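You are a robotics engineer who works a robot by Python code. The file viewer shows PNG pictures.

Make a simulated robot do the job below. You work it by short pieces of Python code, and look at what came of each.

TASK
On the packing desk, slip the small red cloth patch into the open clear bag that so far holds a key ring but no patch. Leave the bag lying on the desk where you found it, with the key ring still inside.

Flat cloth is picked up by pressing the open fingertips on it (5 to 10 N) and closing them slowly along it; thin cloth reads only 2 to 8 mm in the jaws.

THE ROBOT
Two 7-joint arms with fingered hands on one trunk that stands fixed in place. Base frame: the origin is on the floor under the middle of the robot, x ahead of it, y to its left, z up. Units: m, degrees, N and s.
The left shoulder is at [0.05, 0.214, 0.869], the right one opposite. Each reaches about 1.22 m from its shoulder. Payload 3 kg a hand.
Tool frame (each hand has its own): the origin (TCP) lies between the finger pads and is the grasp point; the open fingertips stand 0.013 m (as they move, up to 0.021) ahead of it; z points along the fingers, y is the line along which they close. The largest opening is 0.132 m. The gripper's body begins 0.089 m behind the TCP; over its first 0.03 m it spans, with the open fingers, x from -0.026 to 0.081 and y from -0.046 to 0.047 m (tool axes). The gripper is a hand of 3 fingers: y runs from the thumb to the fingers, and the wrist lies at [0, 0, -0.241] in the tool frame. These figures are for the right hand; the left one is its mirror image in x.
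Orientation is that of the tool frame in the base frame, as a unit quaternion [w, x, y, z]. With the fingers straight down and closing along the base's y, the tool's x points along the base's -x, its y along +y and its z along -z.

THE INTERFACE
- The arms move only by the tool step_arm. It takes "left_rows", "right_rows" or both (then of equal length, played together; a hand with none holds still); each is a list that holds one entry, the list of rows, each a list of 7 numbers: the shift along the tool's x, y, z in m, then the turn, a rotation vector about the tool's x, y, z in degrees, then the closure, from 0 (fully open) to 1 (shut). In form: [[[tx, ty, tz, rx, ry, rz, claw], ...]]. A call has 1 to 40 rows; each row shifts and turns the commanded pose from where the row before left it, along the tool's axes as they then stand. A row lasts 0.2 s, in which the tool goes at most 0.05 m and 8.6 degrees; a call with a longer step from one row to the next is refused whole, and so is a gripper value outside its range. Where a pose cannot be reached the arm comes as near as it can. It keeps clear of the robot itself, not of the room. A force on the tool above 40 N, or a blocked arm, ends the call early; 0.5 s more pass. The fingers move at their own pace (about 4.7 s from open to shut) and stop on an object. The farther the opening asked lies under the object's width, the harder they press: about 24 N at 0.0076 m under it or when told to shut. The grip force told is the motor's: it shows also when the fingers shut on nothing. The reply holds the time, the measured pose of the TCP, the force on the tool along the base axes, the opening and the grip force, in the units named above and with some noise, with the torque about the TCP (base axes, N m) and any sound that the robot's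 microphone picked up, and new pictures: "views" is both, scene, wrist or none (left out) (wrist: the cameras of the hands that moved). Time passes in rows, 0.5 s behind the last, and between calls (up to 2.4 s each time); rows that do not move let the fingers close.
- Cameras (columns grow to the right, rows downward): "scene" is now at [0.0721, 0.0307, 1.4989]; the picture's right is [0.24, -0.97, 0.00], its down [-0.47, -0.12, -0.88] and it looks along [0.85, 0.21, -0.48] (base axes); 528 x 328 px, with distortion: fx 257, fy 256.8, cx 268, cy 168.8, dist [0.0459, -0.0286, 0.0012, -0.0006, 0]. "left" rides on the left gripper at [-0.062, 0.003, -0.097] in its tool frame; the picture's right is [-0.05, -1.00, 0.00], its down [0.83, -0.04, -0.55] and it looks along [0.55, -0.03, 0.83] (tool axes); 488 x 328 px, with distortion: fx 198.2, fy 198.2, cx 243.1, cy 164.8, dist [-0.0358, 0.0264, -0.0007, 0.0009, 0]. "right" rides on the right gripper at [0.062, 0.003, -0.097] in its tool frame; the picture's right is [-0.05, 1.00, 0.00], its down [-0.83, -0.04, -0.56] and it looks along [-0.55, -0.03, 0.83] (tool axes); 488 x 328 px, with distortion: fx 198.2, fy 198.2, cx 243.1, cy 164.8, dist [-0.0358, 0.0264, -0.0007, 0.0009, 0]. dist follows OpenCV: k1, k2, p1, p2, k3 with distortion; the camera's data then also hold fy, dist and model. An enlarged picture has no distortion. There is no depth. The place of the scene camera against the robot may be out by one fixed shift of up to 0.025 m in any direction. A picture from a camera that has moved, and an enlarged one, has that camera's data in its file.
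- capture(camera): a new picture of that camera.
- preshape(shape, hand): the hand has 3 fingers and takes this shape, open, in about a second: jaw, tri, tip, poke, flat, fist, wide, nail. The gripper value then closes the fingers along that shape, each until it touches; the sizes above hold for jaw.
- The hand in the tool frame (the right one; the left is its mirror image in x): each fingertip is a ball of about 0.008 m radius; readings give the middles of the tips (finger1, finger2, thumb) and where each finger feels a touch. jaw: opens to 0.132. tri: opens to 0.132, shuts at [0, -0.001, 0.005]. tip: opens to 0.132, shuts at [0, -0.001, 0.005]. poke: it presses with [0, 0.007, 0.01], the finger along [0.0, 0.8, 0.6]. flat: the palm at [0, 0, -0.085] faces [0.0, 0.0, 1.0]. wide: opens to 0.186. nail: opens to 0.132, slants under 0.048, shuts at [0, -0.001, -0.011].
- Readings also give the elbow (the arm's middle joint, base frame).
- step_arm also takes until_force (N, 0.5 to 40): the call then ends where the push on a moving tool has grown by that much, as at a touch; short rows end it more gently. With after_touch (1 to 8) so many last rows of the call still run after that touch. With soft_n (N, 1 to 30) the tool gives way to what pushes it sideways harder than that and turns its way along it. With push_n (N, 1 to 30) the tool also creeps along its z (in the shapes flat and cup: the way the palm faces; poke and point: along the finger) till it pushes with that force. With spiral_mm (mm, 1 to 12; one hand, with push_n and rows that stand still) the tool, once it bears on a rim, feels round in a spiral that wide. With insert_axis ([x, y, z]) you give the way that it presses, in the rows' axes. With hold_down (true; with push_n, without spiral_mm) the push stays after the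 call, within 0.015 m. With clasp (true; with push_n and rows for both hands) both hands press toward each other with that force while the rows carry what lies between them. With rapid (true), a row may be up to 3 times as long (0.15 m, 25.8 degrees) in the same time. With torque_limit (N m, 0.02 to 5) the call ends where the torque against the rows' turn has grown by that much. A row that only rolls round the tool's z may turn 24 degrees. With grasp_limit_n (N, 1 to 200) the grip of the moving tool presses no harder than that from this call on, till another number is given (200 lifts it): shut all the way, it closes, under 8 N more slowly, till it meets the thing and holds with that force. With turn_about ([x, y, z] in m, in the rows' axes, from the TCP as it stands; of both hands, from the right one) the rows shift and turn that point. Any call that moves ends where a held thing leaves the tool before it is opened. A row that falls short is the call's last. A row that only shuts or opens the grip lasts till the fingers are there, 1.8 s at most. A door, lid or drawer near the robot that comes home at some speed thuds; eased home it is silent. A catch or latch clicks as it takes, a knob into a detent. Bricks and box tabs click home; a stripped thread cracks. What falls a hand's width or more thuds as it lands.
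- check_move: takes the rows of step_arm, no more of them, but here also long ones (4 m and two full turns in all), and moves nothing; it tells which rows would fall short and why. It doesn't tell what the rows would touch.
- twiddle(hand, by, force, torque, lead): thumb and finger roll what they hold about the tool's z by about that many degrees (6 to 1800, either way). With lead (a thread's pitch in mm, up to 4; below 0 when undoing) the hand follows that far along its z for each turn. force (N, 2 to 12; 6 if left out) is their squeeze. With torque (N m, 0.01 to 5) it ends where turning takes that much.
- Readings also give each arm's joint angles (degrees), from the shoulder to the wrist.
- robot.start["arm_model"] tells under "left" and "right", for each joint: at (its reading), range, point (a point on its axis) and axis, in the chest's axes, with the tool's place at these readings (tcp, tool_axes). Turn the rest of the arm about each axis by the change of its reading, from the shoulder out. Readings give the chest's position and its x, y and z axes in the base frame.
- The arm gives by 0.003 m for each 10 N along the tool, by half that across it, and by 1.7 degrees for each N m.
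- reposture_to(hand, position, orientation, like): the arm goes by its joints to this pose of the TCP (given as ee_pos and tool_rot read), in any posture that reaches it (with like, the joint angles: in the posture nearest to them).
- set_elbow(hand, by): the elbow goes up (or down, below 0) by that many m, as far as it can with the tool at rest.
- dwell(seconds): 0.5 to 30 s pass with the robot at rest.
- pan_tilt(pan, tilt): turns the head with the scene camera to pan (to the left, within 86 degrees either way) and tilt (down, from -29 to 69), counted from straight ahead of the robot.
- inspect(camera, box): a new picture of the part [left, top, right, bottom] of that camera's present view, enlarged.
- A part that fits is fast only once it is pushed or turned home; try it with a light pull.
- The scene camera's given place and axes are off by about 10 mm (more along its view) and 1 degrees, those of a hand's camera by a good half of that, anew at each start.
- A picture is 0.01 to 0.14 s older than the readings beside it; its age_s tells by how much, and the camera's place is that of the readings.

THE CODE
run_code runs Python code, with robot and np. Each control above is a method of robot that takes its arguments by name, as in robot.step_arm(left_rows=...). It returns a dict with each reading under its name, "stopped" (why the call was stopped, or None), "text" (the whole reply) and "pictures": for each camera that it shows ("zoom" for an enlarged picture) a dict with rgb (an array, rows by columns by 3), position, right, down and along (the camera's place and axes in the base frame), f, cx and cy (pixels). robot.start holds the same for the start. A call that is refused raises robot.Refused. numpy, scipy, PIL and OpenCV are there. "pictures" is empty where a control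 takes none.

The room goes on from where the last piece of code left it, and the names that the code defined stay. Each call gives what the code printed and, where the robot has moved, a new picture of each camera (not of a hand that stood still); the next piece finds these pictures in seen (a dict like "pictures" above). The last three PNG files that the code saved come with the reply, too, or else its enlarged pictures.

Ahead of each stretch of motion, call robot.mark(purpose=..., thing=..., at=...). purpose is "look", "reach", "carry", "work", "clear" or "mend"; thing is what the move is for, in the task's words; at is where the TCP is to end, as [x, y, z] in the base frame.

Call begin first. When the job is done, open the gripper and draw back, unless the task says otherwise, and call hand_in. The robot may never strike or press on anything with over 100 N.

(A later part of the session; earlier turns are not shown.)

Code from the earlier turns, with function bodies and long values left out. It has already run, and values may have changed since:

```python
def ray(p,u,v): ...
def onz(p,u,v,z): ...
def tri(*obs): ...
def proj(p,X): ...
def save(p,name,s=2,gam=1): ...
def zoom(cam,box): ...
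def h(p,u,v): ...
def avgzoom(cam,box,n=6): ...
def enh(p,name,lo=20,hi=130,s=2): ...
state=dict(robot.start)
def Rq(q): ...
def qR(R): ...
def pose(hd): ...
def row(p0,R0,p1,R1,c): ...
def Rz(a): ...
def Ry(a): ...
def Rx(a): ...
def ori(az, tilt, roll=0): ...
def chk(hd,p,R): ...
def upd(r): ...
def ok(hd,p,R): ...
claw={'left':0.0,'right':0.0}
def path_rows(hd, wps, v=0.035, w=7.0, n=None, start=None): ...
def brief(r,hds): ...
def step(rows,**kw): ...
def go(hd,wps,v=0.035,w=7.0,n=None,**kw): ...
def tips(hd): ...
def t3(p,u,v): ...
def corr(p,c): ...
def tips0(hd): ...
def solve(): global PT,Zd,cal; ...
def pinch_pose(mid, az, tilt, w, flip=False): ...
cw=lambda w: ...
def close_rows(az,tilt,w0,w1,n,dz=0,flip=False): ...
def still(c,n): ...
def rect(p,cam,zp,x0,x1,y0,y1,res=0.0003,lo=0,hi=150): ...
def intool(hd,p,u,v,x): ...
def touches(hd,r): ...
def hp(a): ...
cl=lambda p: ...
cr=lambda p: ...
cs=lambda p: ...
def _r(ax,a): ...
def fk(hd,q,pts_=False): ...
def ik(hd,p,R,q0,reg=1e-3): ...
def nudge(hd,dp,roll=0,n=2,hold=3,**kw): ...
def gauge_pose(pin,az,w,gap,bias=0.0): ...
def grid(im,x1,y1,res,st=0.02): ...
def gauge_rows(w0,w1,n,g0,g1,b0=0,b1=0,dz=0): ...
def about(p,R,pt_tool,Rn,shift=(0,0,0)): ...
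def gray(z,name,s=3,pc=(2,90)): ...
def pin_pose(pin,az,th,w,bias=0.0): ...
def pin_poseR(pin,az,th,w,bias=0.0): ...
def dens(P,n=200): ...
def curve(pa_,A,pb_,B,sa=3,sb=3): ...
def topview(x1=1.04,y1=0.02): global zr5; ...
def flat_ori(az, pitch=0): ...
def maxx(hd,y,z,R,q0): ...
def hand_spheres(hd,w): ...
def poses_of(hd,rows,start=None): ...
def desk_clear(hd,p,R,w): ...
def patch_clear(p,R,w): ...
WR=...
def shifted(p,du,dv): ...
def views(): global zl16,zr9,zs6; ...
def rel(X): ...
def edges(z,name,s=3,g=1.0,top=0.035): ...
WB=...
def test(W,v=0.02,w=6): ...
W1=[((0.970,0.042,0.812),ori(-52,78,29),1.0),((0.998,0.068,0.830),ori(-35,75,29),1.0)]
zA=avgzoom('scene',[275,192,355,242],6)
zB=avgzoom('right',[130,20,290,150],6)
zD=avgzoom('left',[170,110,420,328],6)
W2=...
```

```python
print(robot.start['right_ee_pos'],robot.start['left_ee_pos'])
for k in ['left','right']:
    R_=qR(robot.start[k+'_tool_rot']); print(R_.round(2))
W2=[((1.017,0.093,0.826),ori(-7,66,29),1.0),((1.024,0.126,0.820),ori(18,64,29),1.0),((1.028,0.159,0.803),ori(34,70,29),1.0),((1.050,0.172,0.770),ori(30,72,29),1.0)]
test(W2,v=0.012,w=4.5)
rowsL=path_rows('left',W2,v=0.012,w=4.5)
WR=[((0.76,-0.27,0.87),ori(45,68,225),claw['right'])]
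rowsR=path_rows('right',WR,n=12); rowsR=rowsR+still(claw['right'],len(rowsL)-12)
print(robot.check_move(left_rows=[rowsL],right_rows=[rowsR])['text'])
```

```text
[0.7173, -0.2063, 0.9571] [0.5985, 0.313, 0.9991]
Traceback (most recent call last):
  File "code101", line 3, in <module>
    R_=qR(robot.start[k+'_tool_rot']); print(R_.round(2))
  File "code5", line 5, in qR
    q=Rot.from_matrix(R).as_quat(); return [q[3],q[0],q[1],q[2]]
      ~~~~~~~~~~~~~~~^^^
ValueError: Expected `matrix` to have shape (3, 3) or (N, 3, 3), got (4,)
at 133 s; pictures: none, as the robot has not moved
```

```python
W2=[((1.017,0.093,0.826),ori(-7,66,29),1.0),((1.024,0.126,0.820),ori(18,64,29),1.0),((1.028,0.159,0.803),ori(34,70,29),1.0),((1.050,0.172,0.770),ori(30,72,29),1.0)]
test(W2,v=0.012,w=4.5)
rowsL=path_rows('left',W2,v=0.012,w=4.5)
WR=[((0.76,-0.27,0.87),ori(45,68,225),claw['right'])]
rowsR=path_rows('right',WR,n=12); rowsR=rowsR+still(claw['right'],len(rowsL)-12)
print(robot.check_move(left_rows=[rowsL],right_rows=[rowsR])['text'])
q=np.array(state['right_joint angles'])
for p_,R_,_ in poses_of('right',rowsR)[:12:2]+poses_of('right',rowsR)[-1:]:
    q,e=ik('right',np.array(p_),R_,q); P=fk('right',q,True)[2]; print(p_.round(3),q,e,P[:,1].min().round(2),P[-6:-1,2].min().round(3))
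```

```text
[1.    0.068 0.831] [-18.9  26.1  16.   12.3 104.1  14.1 -70.6] 0.0 maxy 0.229 clear 0.1092
[1.003 0.073 0.83 ] [-22.8  25.5  17.9  12.6 107.1  12.3 -72.4] 0.0 maxy 0.212 clear 0.1099
[1.007 0.079 0.829] [-27.7  25.2  20.   12.5 111.    9.9 -74.3] 0.0 maxy 0.188 clear 0.1108
[1.012 0.085 0.827] [-34.1  25.2  22.7  11.6 114.2   7.1 -74.1] 0.0 maxy 0.16 clear 0.1098
[1.017 0.093 0.826] [-41.7  26.1  25.4   9.4 108.9   3.8 -63.2] 0.0 maxy 0.127 clear 0.1085
[1.019 0.103 0.824] [-47.6  27.6  26.9   7.3  84.4   0.8 -30.8] 0.0 maxy 0.102 clear 0.1065
[1.022 0.114 0.822] [-15.   24.9   2.4  13.1  60.8  -7.    9.5] 0.0 maxy 0.115 clear 0.1044
[1.024 0.126 0.82 ] [-18.   26.    3.   10.9  84.   -9.1  -9.3] 0.0 maxy 0.126 clear 0.1024
[1.026 0.141 0.812] [-17.1  27.7   1.    9.   90.1 -12.3 -10.9] 0.0 maxy 0.141 clear 0.0946
[1.028 0.156 0.805] [-15.8  29.9  -0.8   6.1  95.8 -15.4 -14.6] 0.0 maxy 0.157 clear 0.0871
[1.035 0.163 0.792] [-14.5  31.2  -1.3   4.8  95.2 -15.5 -15.4] 0.0 maxy 0.164 clear 0.074
[1.044 0.168 0.78 ] [-13.5  32.1  -1.4   4.1  93.6 -14.9 -15.3] 0.0 maxy 0.169 clear 0.0611
[1.05  0.172 0.77 ] [-12.7  32.9  -1.5   3.3  92.7 -14.4 -15.7] 0.0 maxy 0.172 clear 0.051
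25 every row is in reach
left fingertips at the last pose, as now bent (base frame): [[1.059, 0.173, 0.78], [1.048, 0.183, 0.761], [1.054, 0.17, 0.767]]
every row is in reach
left fingertips at the last pose, as now bent (base frame): [[1.059, 0.173, 0.78], [1.048, 0.183, 0.761], [1.054, 0.17, 0.767]]
right fingertips at the last pose, as now bent (base frame): [[0.774, -0.282, 0.864], [0.758, -0.274, 0.849], [0.756, -0.257, 0.877]]
[ 0.911 -0.094  0.787] [10.8 27.2 -0.3  9.2 69.1 21.  36.8] 0.0 -0.33 0.906
[ 0.887 -0.122  0.8  ] [ 8.9 24.7  3.1 13.1 72.1 20.3 25.7] 0.0 -0.36 0.915
[ 0.856 -0.158  0.817] [ 3.8 22.3 10.5 16.3 69.  19.7 15.7] 0.0 -0.38 0.928
[ 0.824 -0.196  0.835] [ 6.4 20.2 13.  19.3 69.3 18.7  6.3] 0.0 -0.41 0.938
[ 0.793 -0.231  0.852] [10.7 18.5 14.2 21.7 70.4 18.1 -1.8] 0.0 -0.44 0.95
[ 0.769 -0.26   0.865] [14.8 17.3 15.  23.4 71.  17.7 -7.6] 0.0 -0.47 0.959
[ 0.76 -0.27  0.87] [16.3 16.9 15.2 24.  71.2 17.7 -9.4] 0.0 -0.47 0.962
at 133 s; pictures: scene
```

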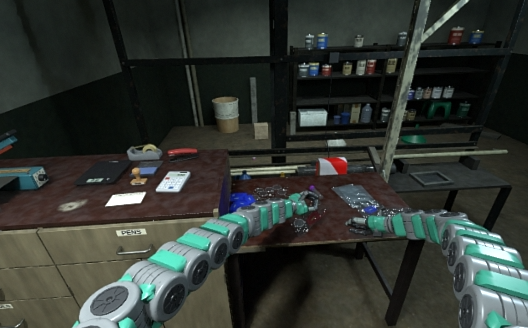

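```python
WR=[((0.76,-0.27,0.87),ori(45,68,225),0.0)]
rowsR=path_rows('right',WR,n=20); rowsR=rowsR+still(0.0,len(rowsL)-20)
robot.mark(purpose='carry',thing='bag back to its place on the desk',at=[1.066,0.178,0.722])
r=step({'left':rowsL,'right':rowsR})
zA=avgzoom('scene',[265,192,345,242],6); enh(zA,'a.png',10,160,s=3)
pr=robot.capture(camera='right')['pictures']['right']; u,v=proj(cr(pr),(1.0,0.135,0.72)); print(u,v)
zB=avgzoom('right',[int(u-55),max(0,int(v-50)),int(u+55),int(v+50)],6); enh(zB,'b.png',5,135,s=3)
zD=avgzoom('left',[130,110,420,328],6); enh(zD,'c.png',10,220,s=3)
```

```text
t 138.9 stopped None
left {'ee_pos': [1.0512, 0.1719, 0.7707], 'tool_rot': [0.514, -0.007, 0.808, 0.288], 'force': [0.1, 0.2, -0.6], 'torque': [0.02, 0.04, -0.02], 'width': 0.0, 'finger_force': 5.3, 'shape': 'tip', 'fingertips': [[-0.0121, 0.0019, 0.0039], [0.0123, 0.0046, 0.0063], [0.0001, -0.0045, 0.0029]], 'joint angles': [-1.8, 33.9, -8.8, 1.9, 93.6, -15.8, -19.3], "joints allow a turn about the tool's z of": [150.0, -200.0]}
right {'ee_pos': [0.7608, -0.2691, 0.8671], 'tool_rot': [-0.398, 0.828, 0.0, 0.395], 'force': [-0.1, 0.0, -0.1], 'torque': [0.02, 0.01, 0.03], 'width': 0.1317, 'finger_force': 0.0, 'shape': 'jaw', 'fingertips': [[0.0116, 0.0739, 0.0055], [-0.0121, 0.0739, 0.0057], [-0.0007, -0.0745, 0.0041]], 'joint angles': [17.3, 17.2, 14.2, 24.1, 73.0, 18.0, -10.2], "joints allow a turn about the tool's z of": [180.0, -180.0]}
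207.47569304364364 88.69841060428372
at 139 s; pictures: scene, right, left, a.png, b.png, c.png
```

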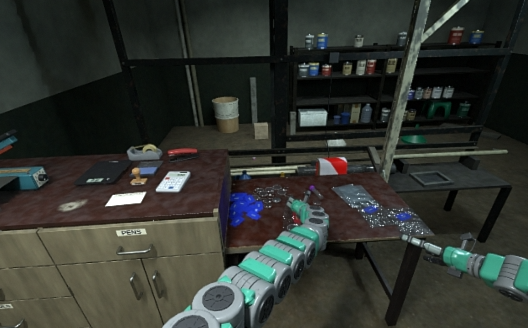

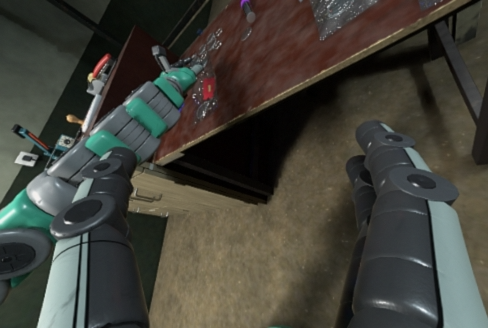

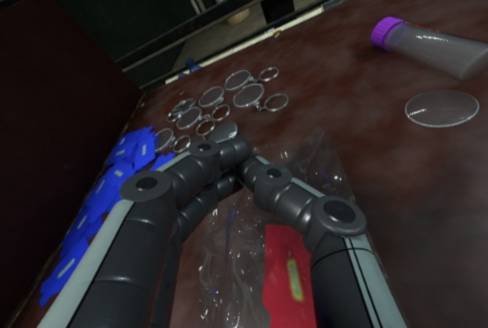

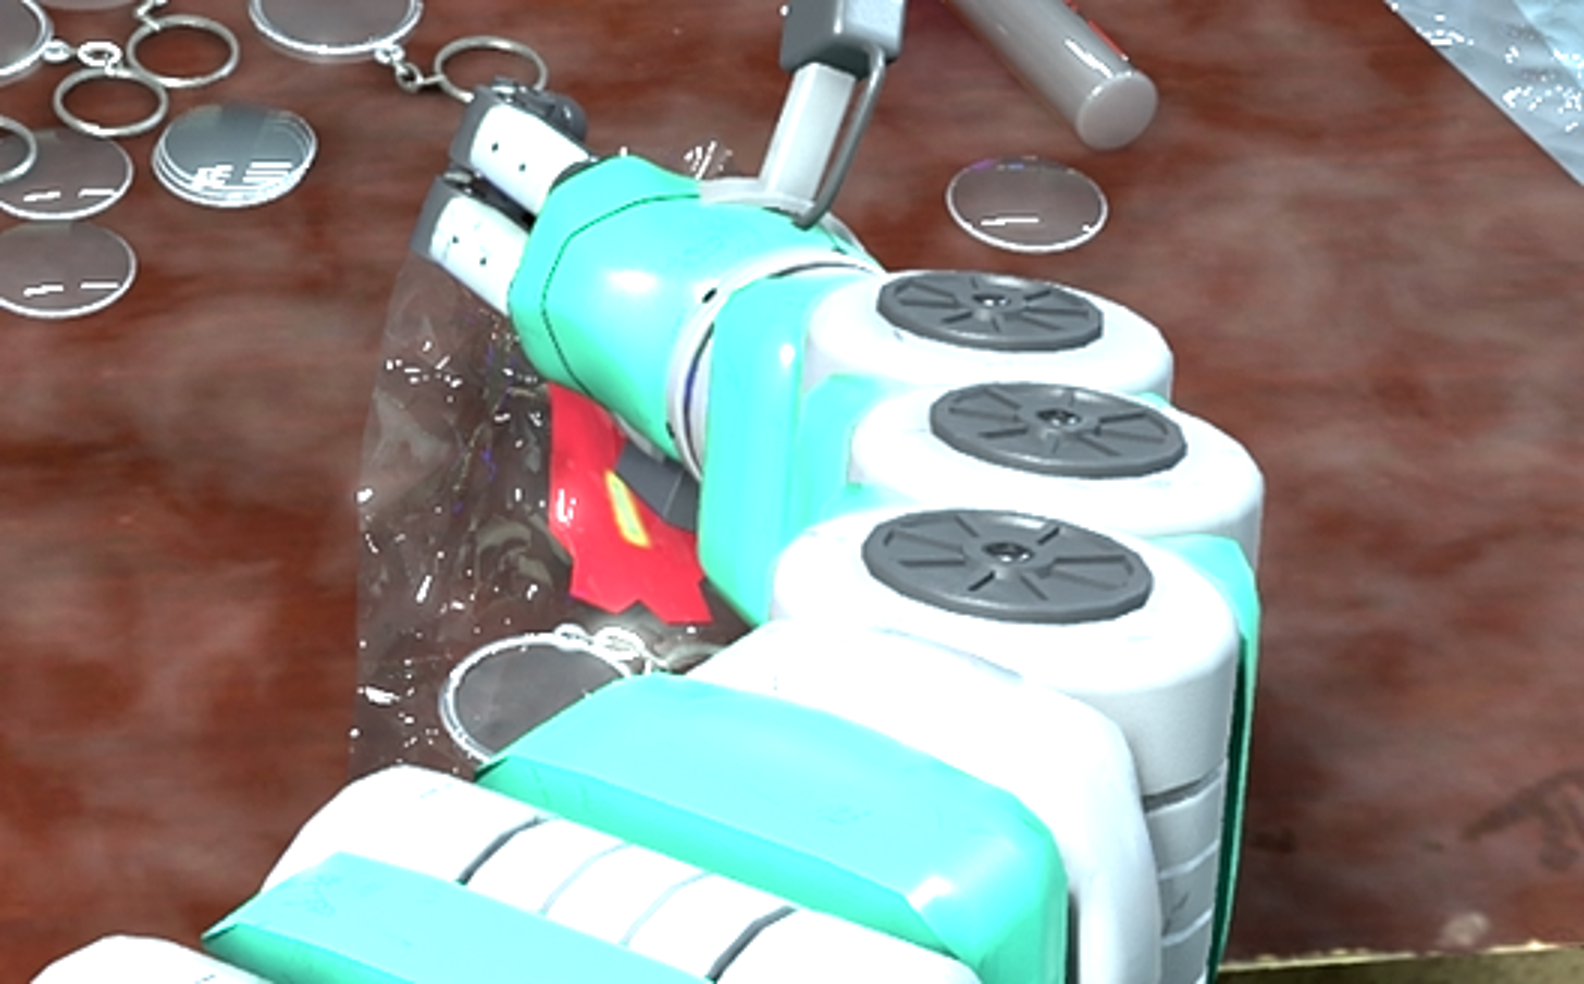

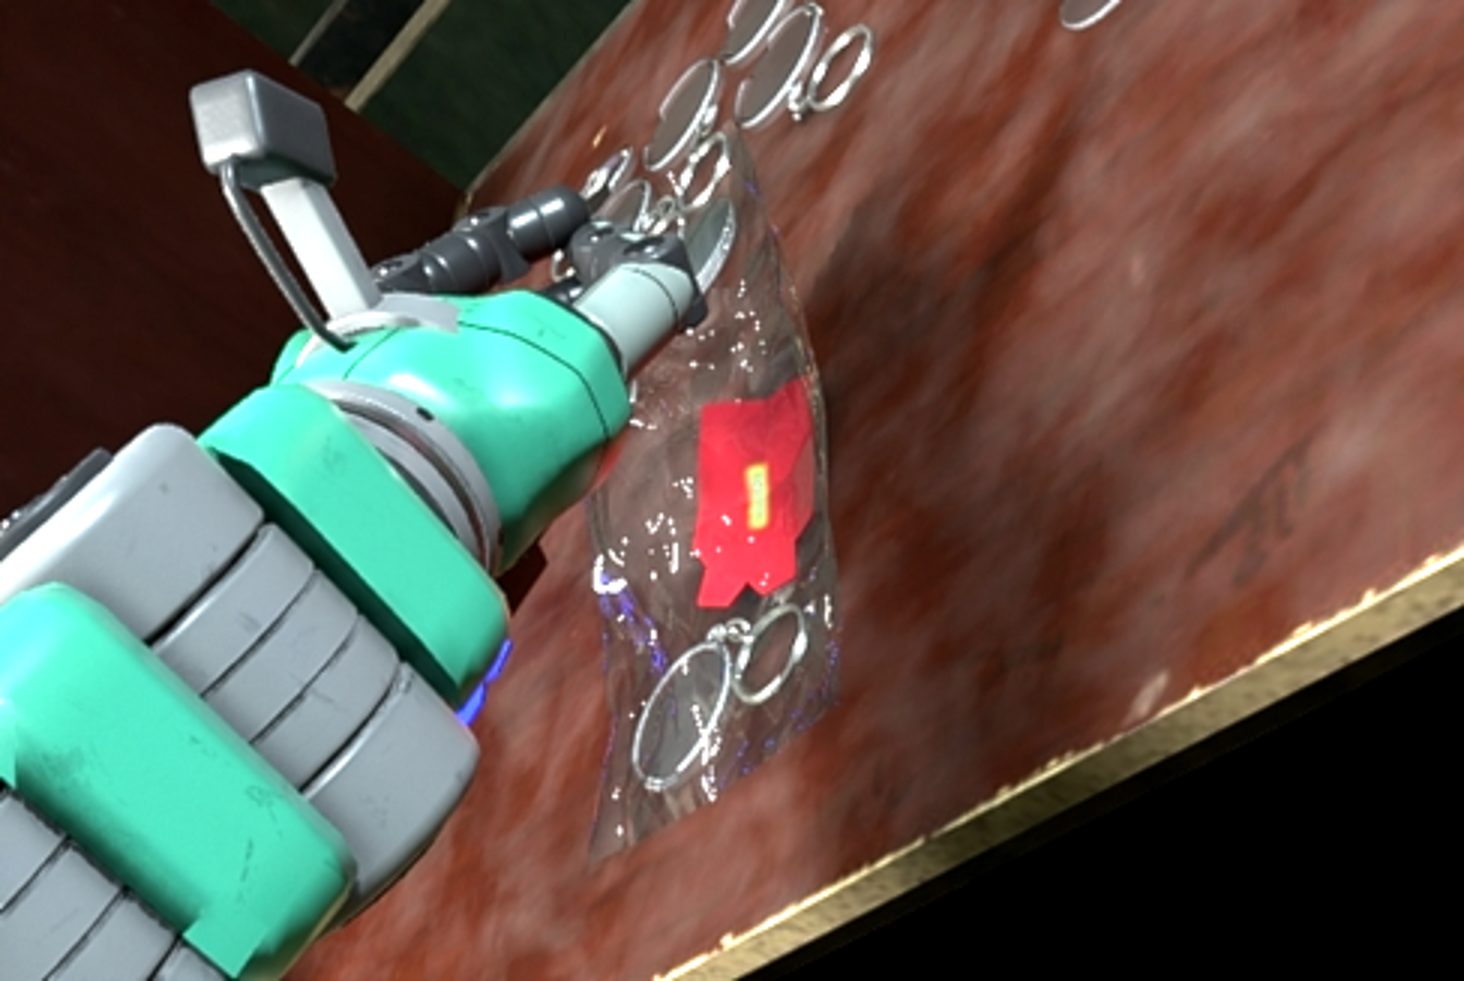

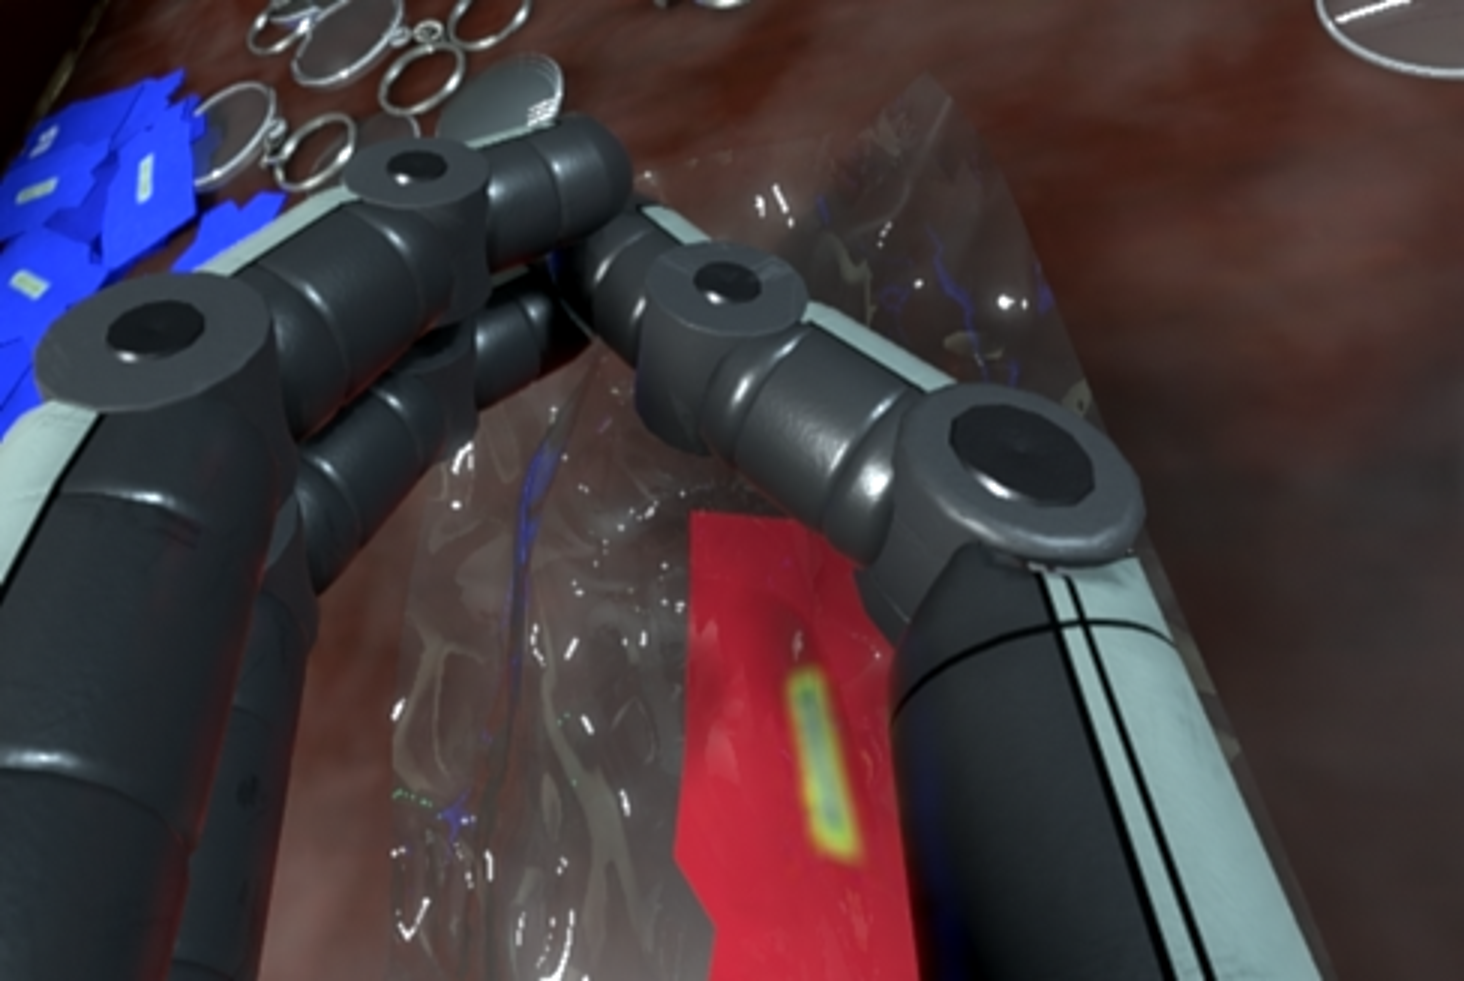

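```python
A_=onz(*t3(cr(zB),586,868),0.702); B_=onz(*t3(cr(zB),837,710),0.702)
print('NL',A_.round(3),'orig (0.892,0.156)','NR',B_.round(3),'orig (0.946,0.034)',np.linalg.norm(A_-B_),np.degrees(np.arctan2(*(A_-B_)[[1,0]]))-90)
print('disc',onz(*t3(cs(zA),545,705),0.705).round(3),onz(*t3(cr(zB),682,712),0.705).round(3))
print('seam',onz(*t3(cs(zA),350,760),0.702).round(3),onz(*t3(cs(zA),360,500),0.71).round(3))
print(tri(t3(cs(zA),638,540),t3(cr(zB),758,525),t3(cl(zD),835,850)))
```

```text
NL [0.898 0.191 0.702] orig (0.892,0.156) NR [0.935 0.075 0.702] orig (0.946,0.034) 0.1212070588267523 17.852185411734013
disc [0.939 0.154 0.705] [0.944 0.157 0.705]
seam [0.915 0.194 0.702] [0.995 0.208 0.71 ]
(array([0.99799264, 0.14129227, 0.70891352]), [0.0011, 0.0023, 0.0015])
at 139 s; pictures: none, as the robot has not moved
```

```python
W3=[((1.052,0.156,0.765),ori(35,76,29),1.0),((1.058,0.154,0.748),ori(33,77,29),1.0)]
test(W3,v=0.007,w=3)
```

```text
[1.051 0.168 0.769] [-13.1  33.9  -1.6   1.9  94.3 -15.  -18.3] 0.0 maxy 0.169 clear 0.0497
[1.052 0.158 0.766] [-14.8  37.   -1.6  -2.6  99.  -16.8 -26.8] 0.0066 maxy 0.161 clear 0.0438
[1.055 0.155 0.756] [-14.8  37.   -1.6  -1.9  95.6 -16.5 -22.9] 0.0112 maxy 0.159 clear 0.0331
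[1.058 0.154 0.748] [-14.6  37.   -1.6  -1.5  93.3 -16.  -20.4] 0.0129 maxy 0.157 clear 0.0246
7 left hand would fall short: row 3, 4, 7 (row 3: joint 2 at its end (1 is at the shoulder); short by 0.006 m and 2.0 degrees; no clear posture reaches the last pose from here; it does with the tool turned by [-7.0, 4.0, -13.0] degrees about the base axes)
left fingertips at the last pose, as now bent (base frame): [[1.065, 0.154, 0.757], [1.055, 0.165, 0.738], [1.061, 0.152, 0.744]]
at 139 s; pictures: scene
```

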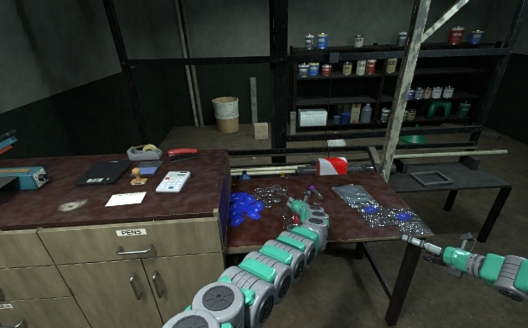

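```python
W3=[((1.047,0.150,0.768),ori(30,71,29),1.0),((1.054,0.148,0.752),ori(27,70,29),1.0)]
test(W3,v=0.007,w=3)
r=go('left',W3,v=0.007,w=3)
zA=avgzoom('scene',[265,192,345,242],6); enh(zA,'a.png',10,160,s=3)
zB=avgzoom('right',[170,48,250,138],8); enh(zB,'b.png',5,135,s=3)
zD=avgzoom('left',[130,110,420,328],6); enh(zD,'c.png',10,180,s=3)
```

```text
[1.051 0.168 0.77 ] [-12.9  33.   -1.5   3.2  93.1 -14.4 -16.1] 0.0 maxy 0.168 clear 0.0514
[1.049 0.158 0.769] [-13.6  33.2  -1.5   2.8  95.1 -14.6 -18. ] 0.0 maxy 0.158 clear 0.0506
[1.048 0.15  0.765] [-13.9  33.4  -1.6   2.4  96.7 -14.6 -19.9] 0.0 maxy 0.149 clear 0.0468
[1.053 0.148 0.755] [-13.4  33.7  -1.5   2.2  97.  -13.8 -20.9] 0.0 maxy 0.149 clear 0.0377
8 every row is in reach
left fingertips at the last pose, as now bent (base frame): [[1.062, 0.148, 0.761], [1.051, 0.158, 0.742], [1.057, 0.146, 0.748]]
t 141.0 stopped None
left {'ee_pos': [1.0528, 0.1484, 0.7517], 'tool_rot': [0.504, 0.015, 0.821, 0.27], 'force': [0.5, 0.5, -0.6], 'torque': [-0.01, 0.01, -0.03], 'width': 0.0, 'finger_force': 5.3, 'shape': 'tip', 'fingertips': [[-0.0121, 0.0019, 0.0039], [0.0123, 0.0046, 0.0063], [0.0001, -0.0045, 0.0029]], 'joint angles': [-5.2, 34.4, -7.0, 1.3, 97.5, -14.7, -23.8], "joints allow a turn about the tool's z of": [150.0, -210.0]}
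at 141 s; pictures: scene, left, a.png, b.png, c.png
```

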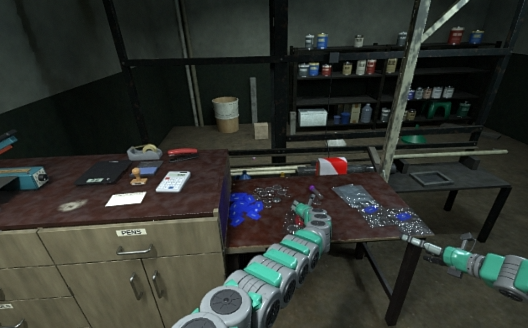

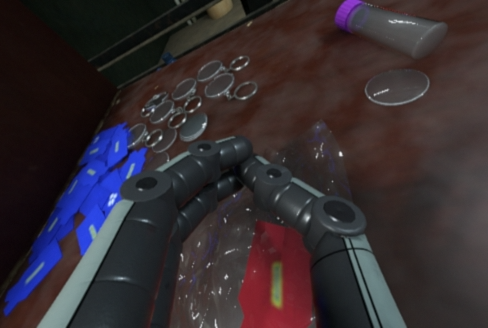

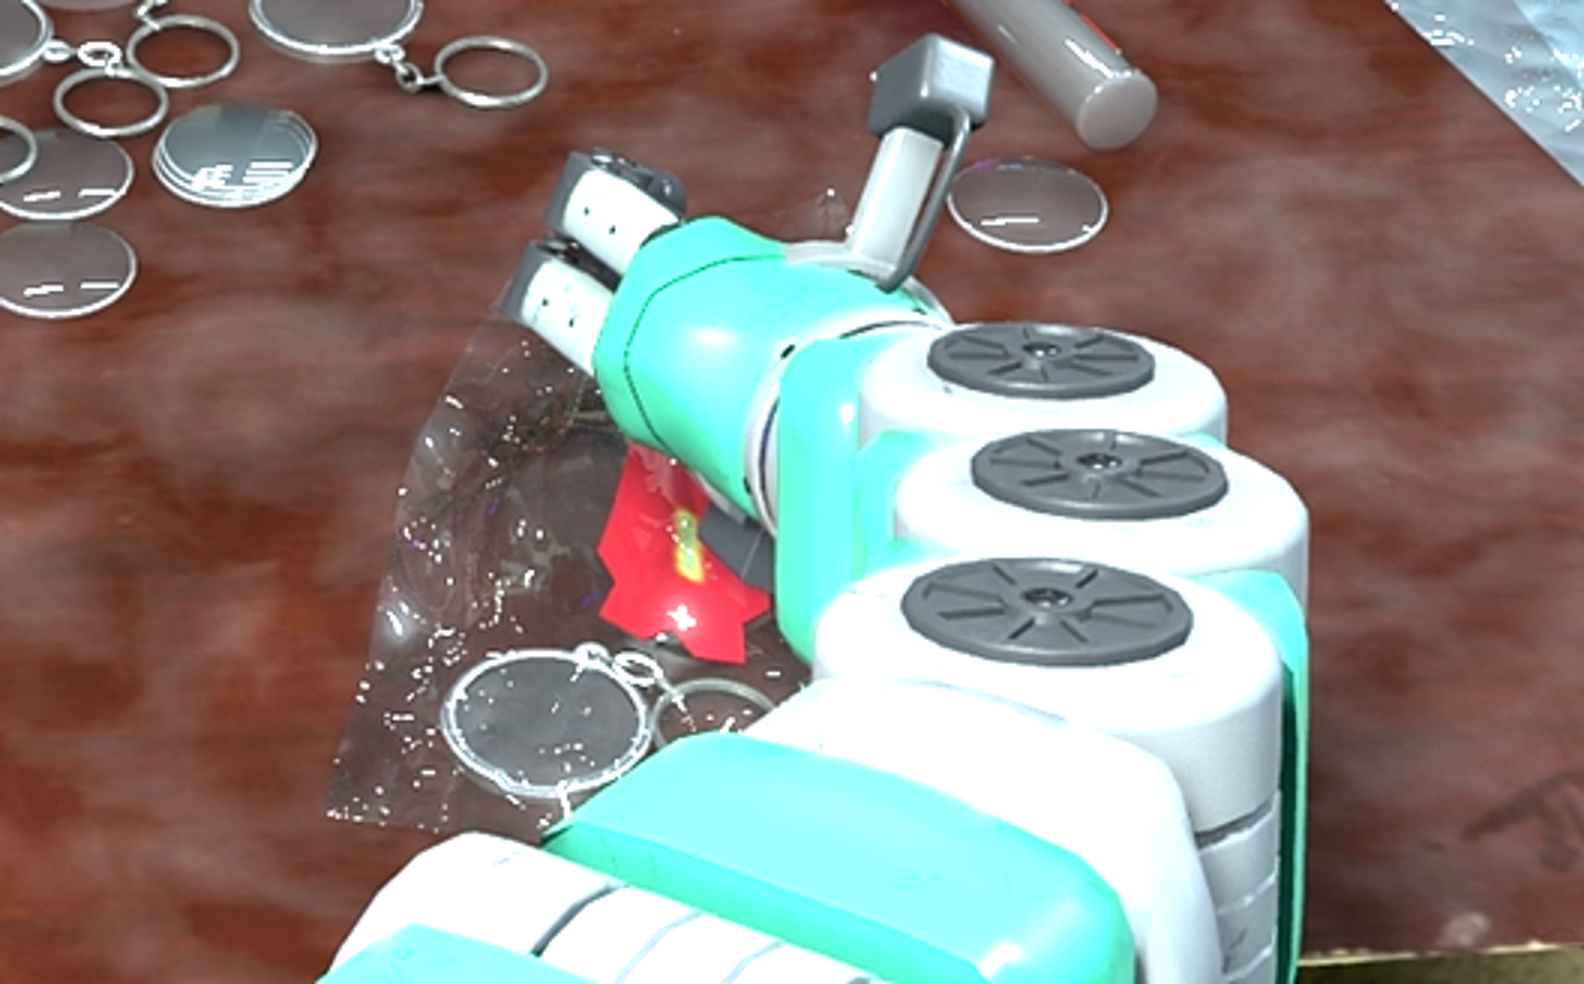

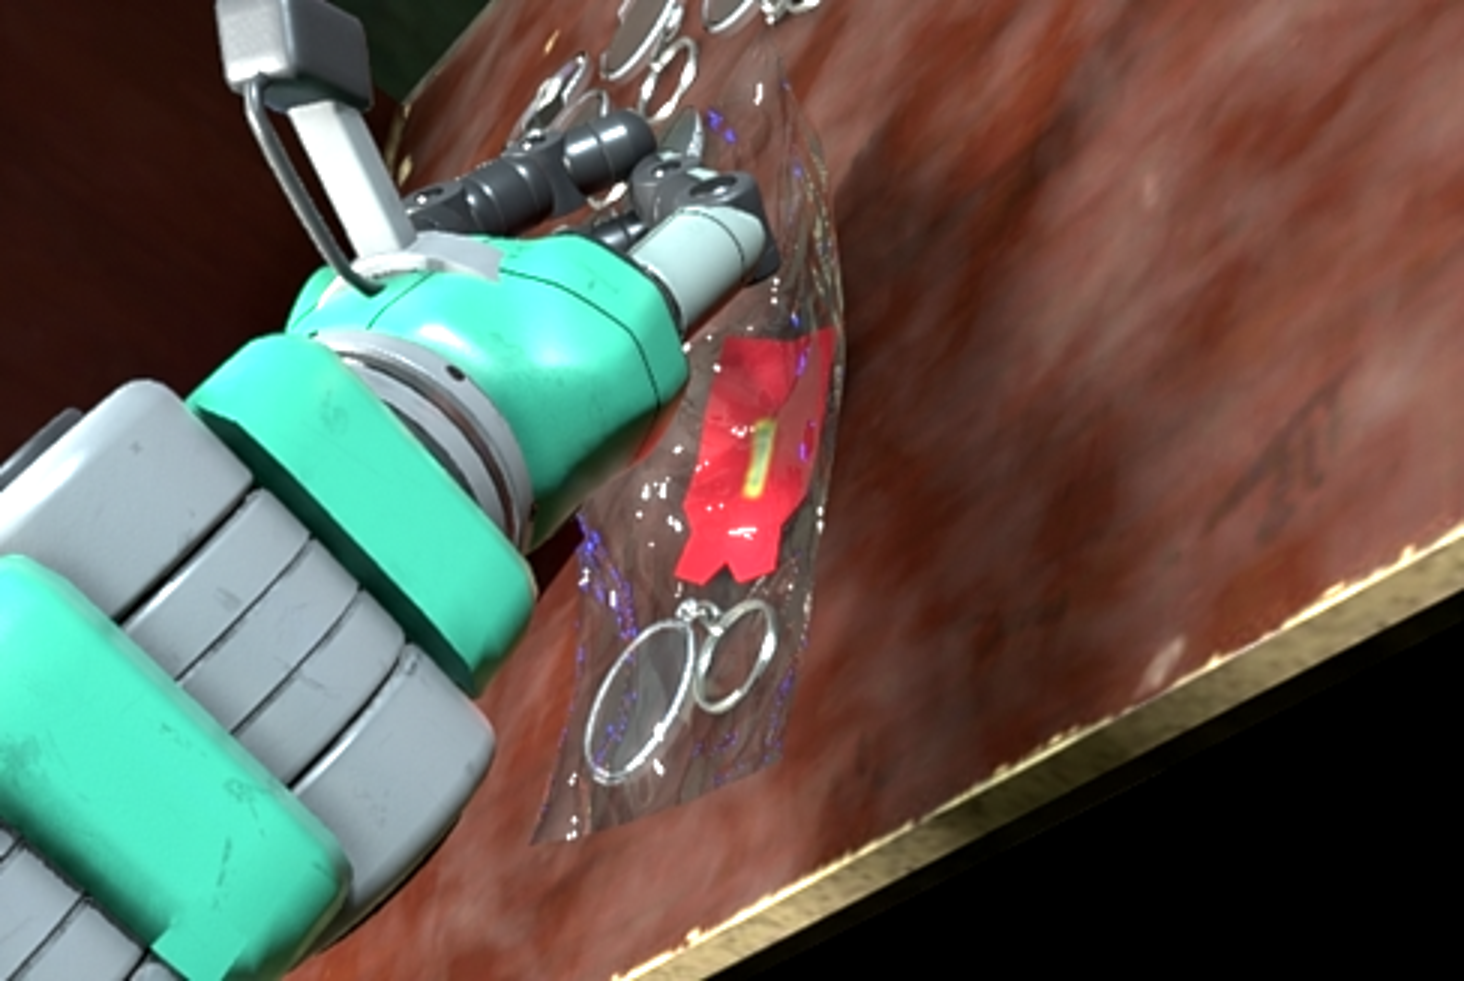

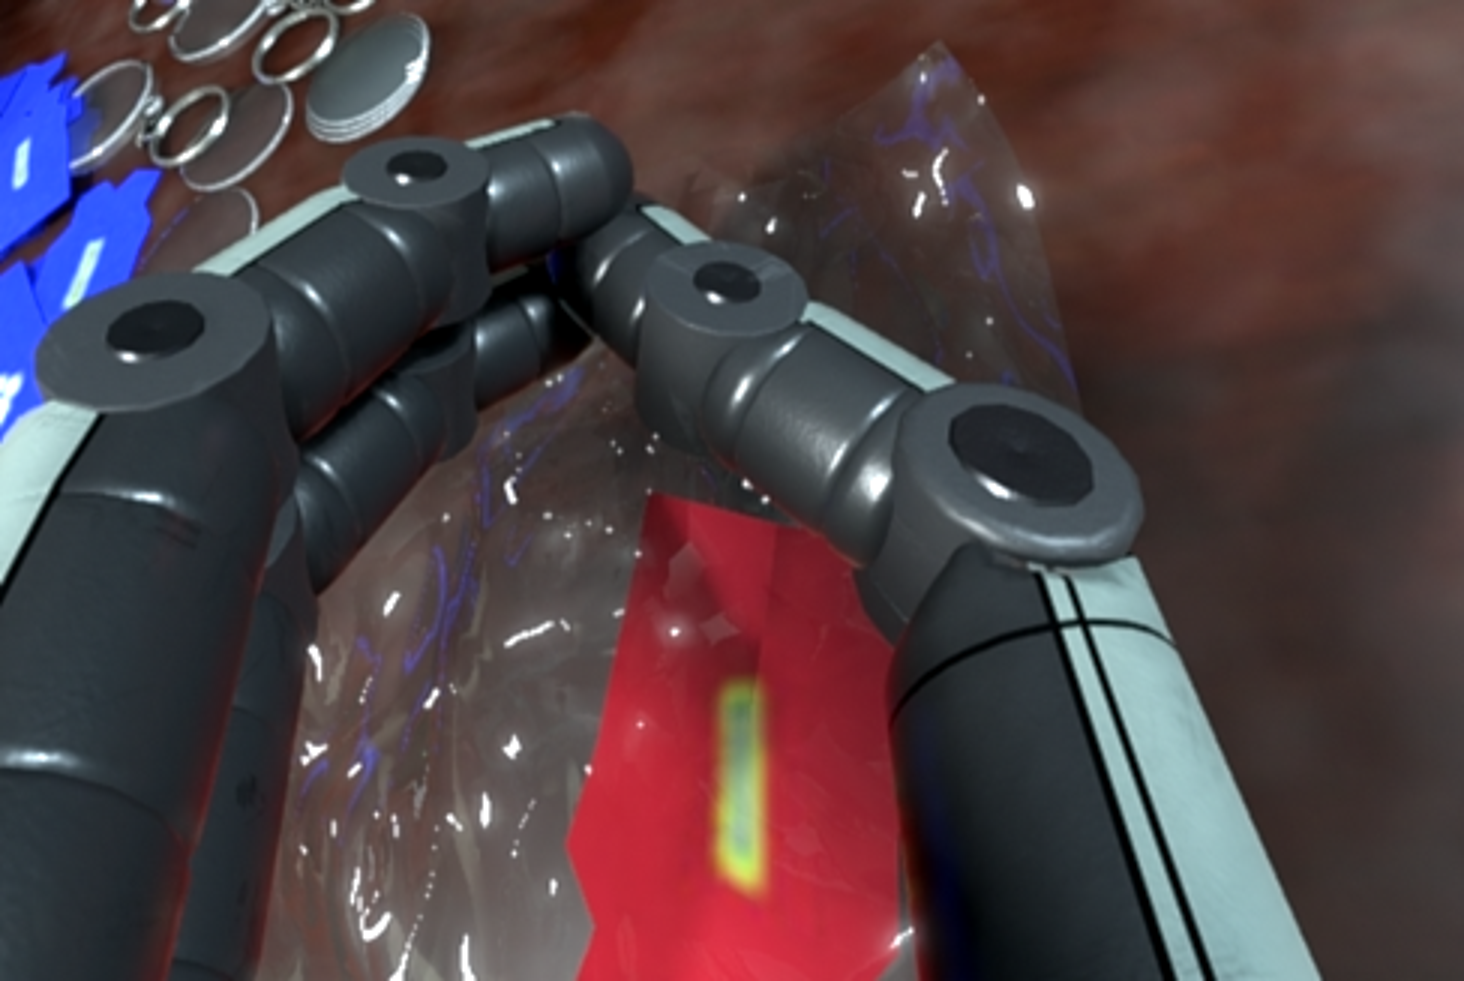

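```python
A_,e=tri(t3(cr(zB),529,845),t3(cs(zA),325,818)); B_=onz(*t3(cr(zB),779,762),0.702)
print('NL',A_.round(3),e,onz(*t3(cs(zA),325,818),0.701).round(3),'orig (0.892,0.156)','NR',B_.round(3),'orig (0.946,0.034)',np.linalg.norm(A_-B_),np.degrees(np.arctan2(*(A_-B_)[[1,0]]))-90)
print('edge',onz(*t3(cs(zA),440,832),0.701).round(3))
print('disc',tri(t3(cs(zA),545,722),t3(cr(zB),640,702)))
print('seam',onz(*t3(cs(zA),378,620),0.702).round(3))
print('FR',tri(t3(cr(zB),770,30),t3(cl(zD),940,42)))
# reach table
for z in (0.83,0.80,0.76,0.735):
  for x,y in ((0.99,0.12),(1.01,0.13),(1.03,0.15),(1.06,0.18)):
    best=None
    for az in range(20,70,3):
        q,e=ik('left',np.array([x,y,z]),ori(az,72,29),np.array([-13.4,33.7,-1.5,2.2,97,-13.8,-20.9]))
        if e<0.0008: best=az
    print(z,x,y,best)
```

```text
NL [0.9   0.197 0.701] [0.0021, 0.0021] [0.896 0.196 0.701] orig (0.892,0.156) NR [0.914 0.08  0.702] orig (0.946,0.034) 0.11784339951552267 6.849339538569012
edge [0.898 0.17  0.701]
disc (array([0.93627508, 0.15328248, 0.70460759]), [0.0015, 0.0015])
seam [0.963 0.197 0.702]
FR (array([1.08675307, 0.10742629, 0.75260617]), [0.001, 0.001])
0.83 0.99 0.12 44
0.83 1.01 0.13 41
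0.83 1.03 0.15 38
0.83 1.06 0.18 32
0.8 0.99 0.12 44
0.8 1.01 0.13 41
0.8 1.03 0.15 38
0.8 1.06 0.18 32
0.76 0.99 0.12 44
0.76 1.01 0.13 38
0.76 1.03 0.15 35
0.76 1.06 0.18 29
0.735 0.99 0.12 41
0.735 1.01 0.13 38
0.735 1.03 0.15 35
0.735 1.06 0.18 29
at 141 s; pictures: none, as the robot has not moved
```

```python
print('nearest loose disc',onz(*t3(cs(zA),58,270),0.702).round(3))
robot.mark(purpose='carry',thing='bag back to its place on the desk',at=[1.060,0.180,0.728])
W4=[((1.055,0.172,0.747),ori(28,70,29),1.0),((1.060,0.181,0.728),ori(27,70,29),1.0)]
r=go('left',W4,v=0.007,w=3)
zA=avgzoom('scene',[265,192,345,242],6); enh(zA,'a.png',10,160,s=3)
zB=avgzoom('right',[170,48,250,138],8); enh(zB,'b.png',5,135,s=3)
zD=avgzoom('left',[130,90,420,328],6); enh(zD,'c.png',10,180,s=3)
```

```text
nearest loose disc [1.078 0.303 0.702]
t 143.2 stopped None
left {'ee_pos': [1.0604, 0.1811, 0.7281], 'tool_rot': [0.507, 0.014, 0.819, 0.268], 'force': [0.8, 0.0, 0.1], 'torque': [0.0, -0.01, 0.0], 'width': 0.0, 'finger_force': 5.3, 'shape': 'tip', 'fingertips': [[-0.0121, 0.0019, 0.0039], [0.0123, 0.0046, 0.0063], [0.0001, -0.0045, 0.0029]], 'joint angles': [-8.6, 35.7, -2.9, 0.2, 98.3, -13.1, -24.8], "joints allow a turn about the tool's z of": [140.0, -200.0]}
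at 143 s; pictures: scene, left, a.png, b.png, c.png
```

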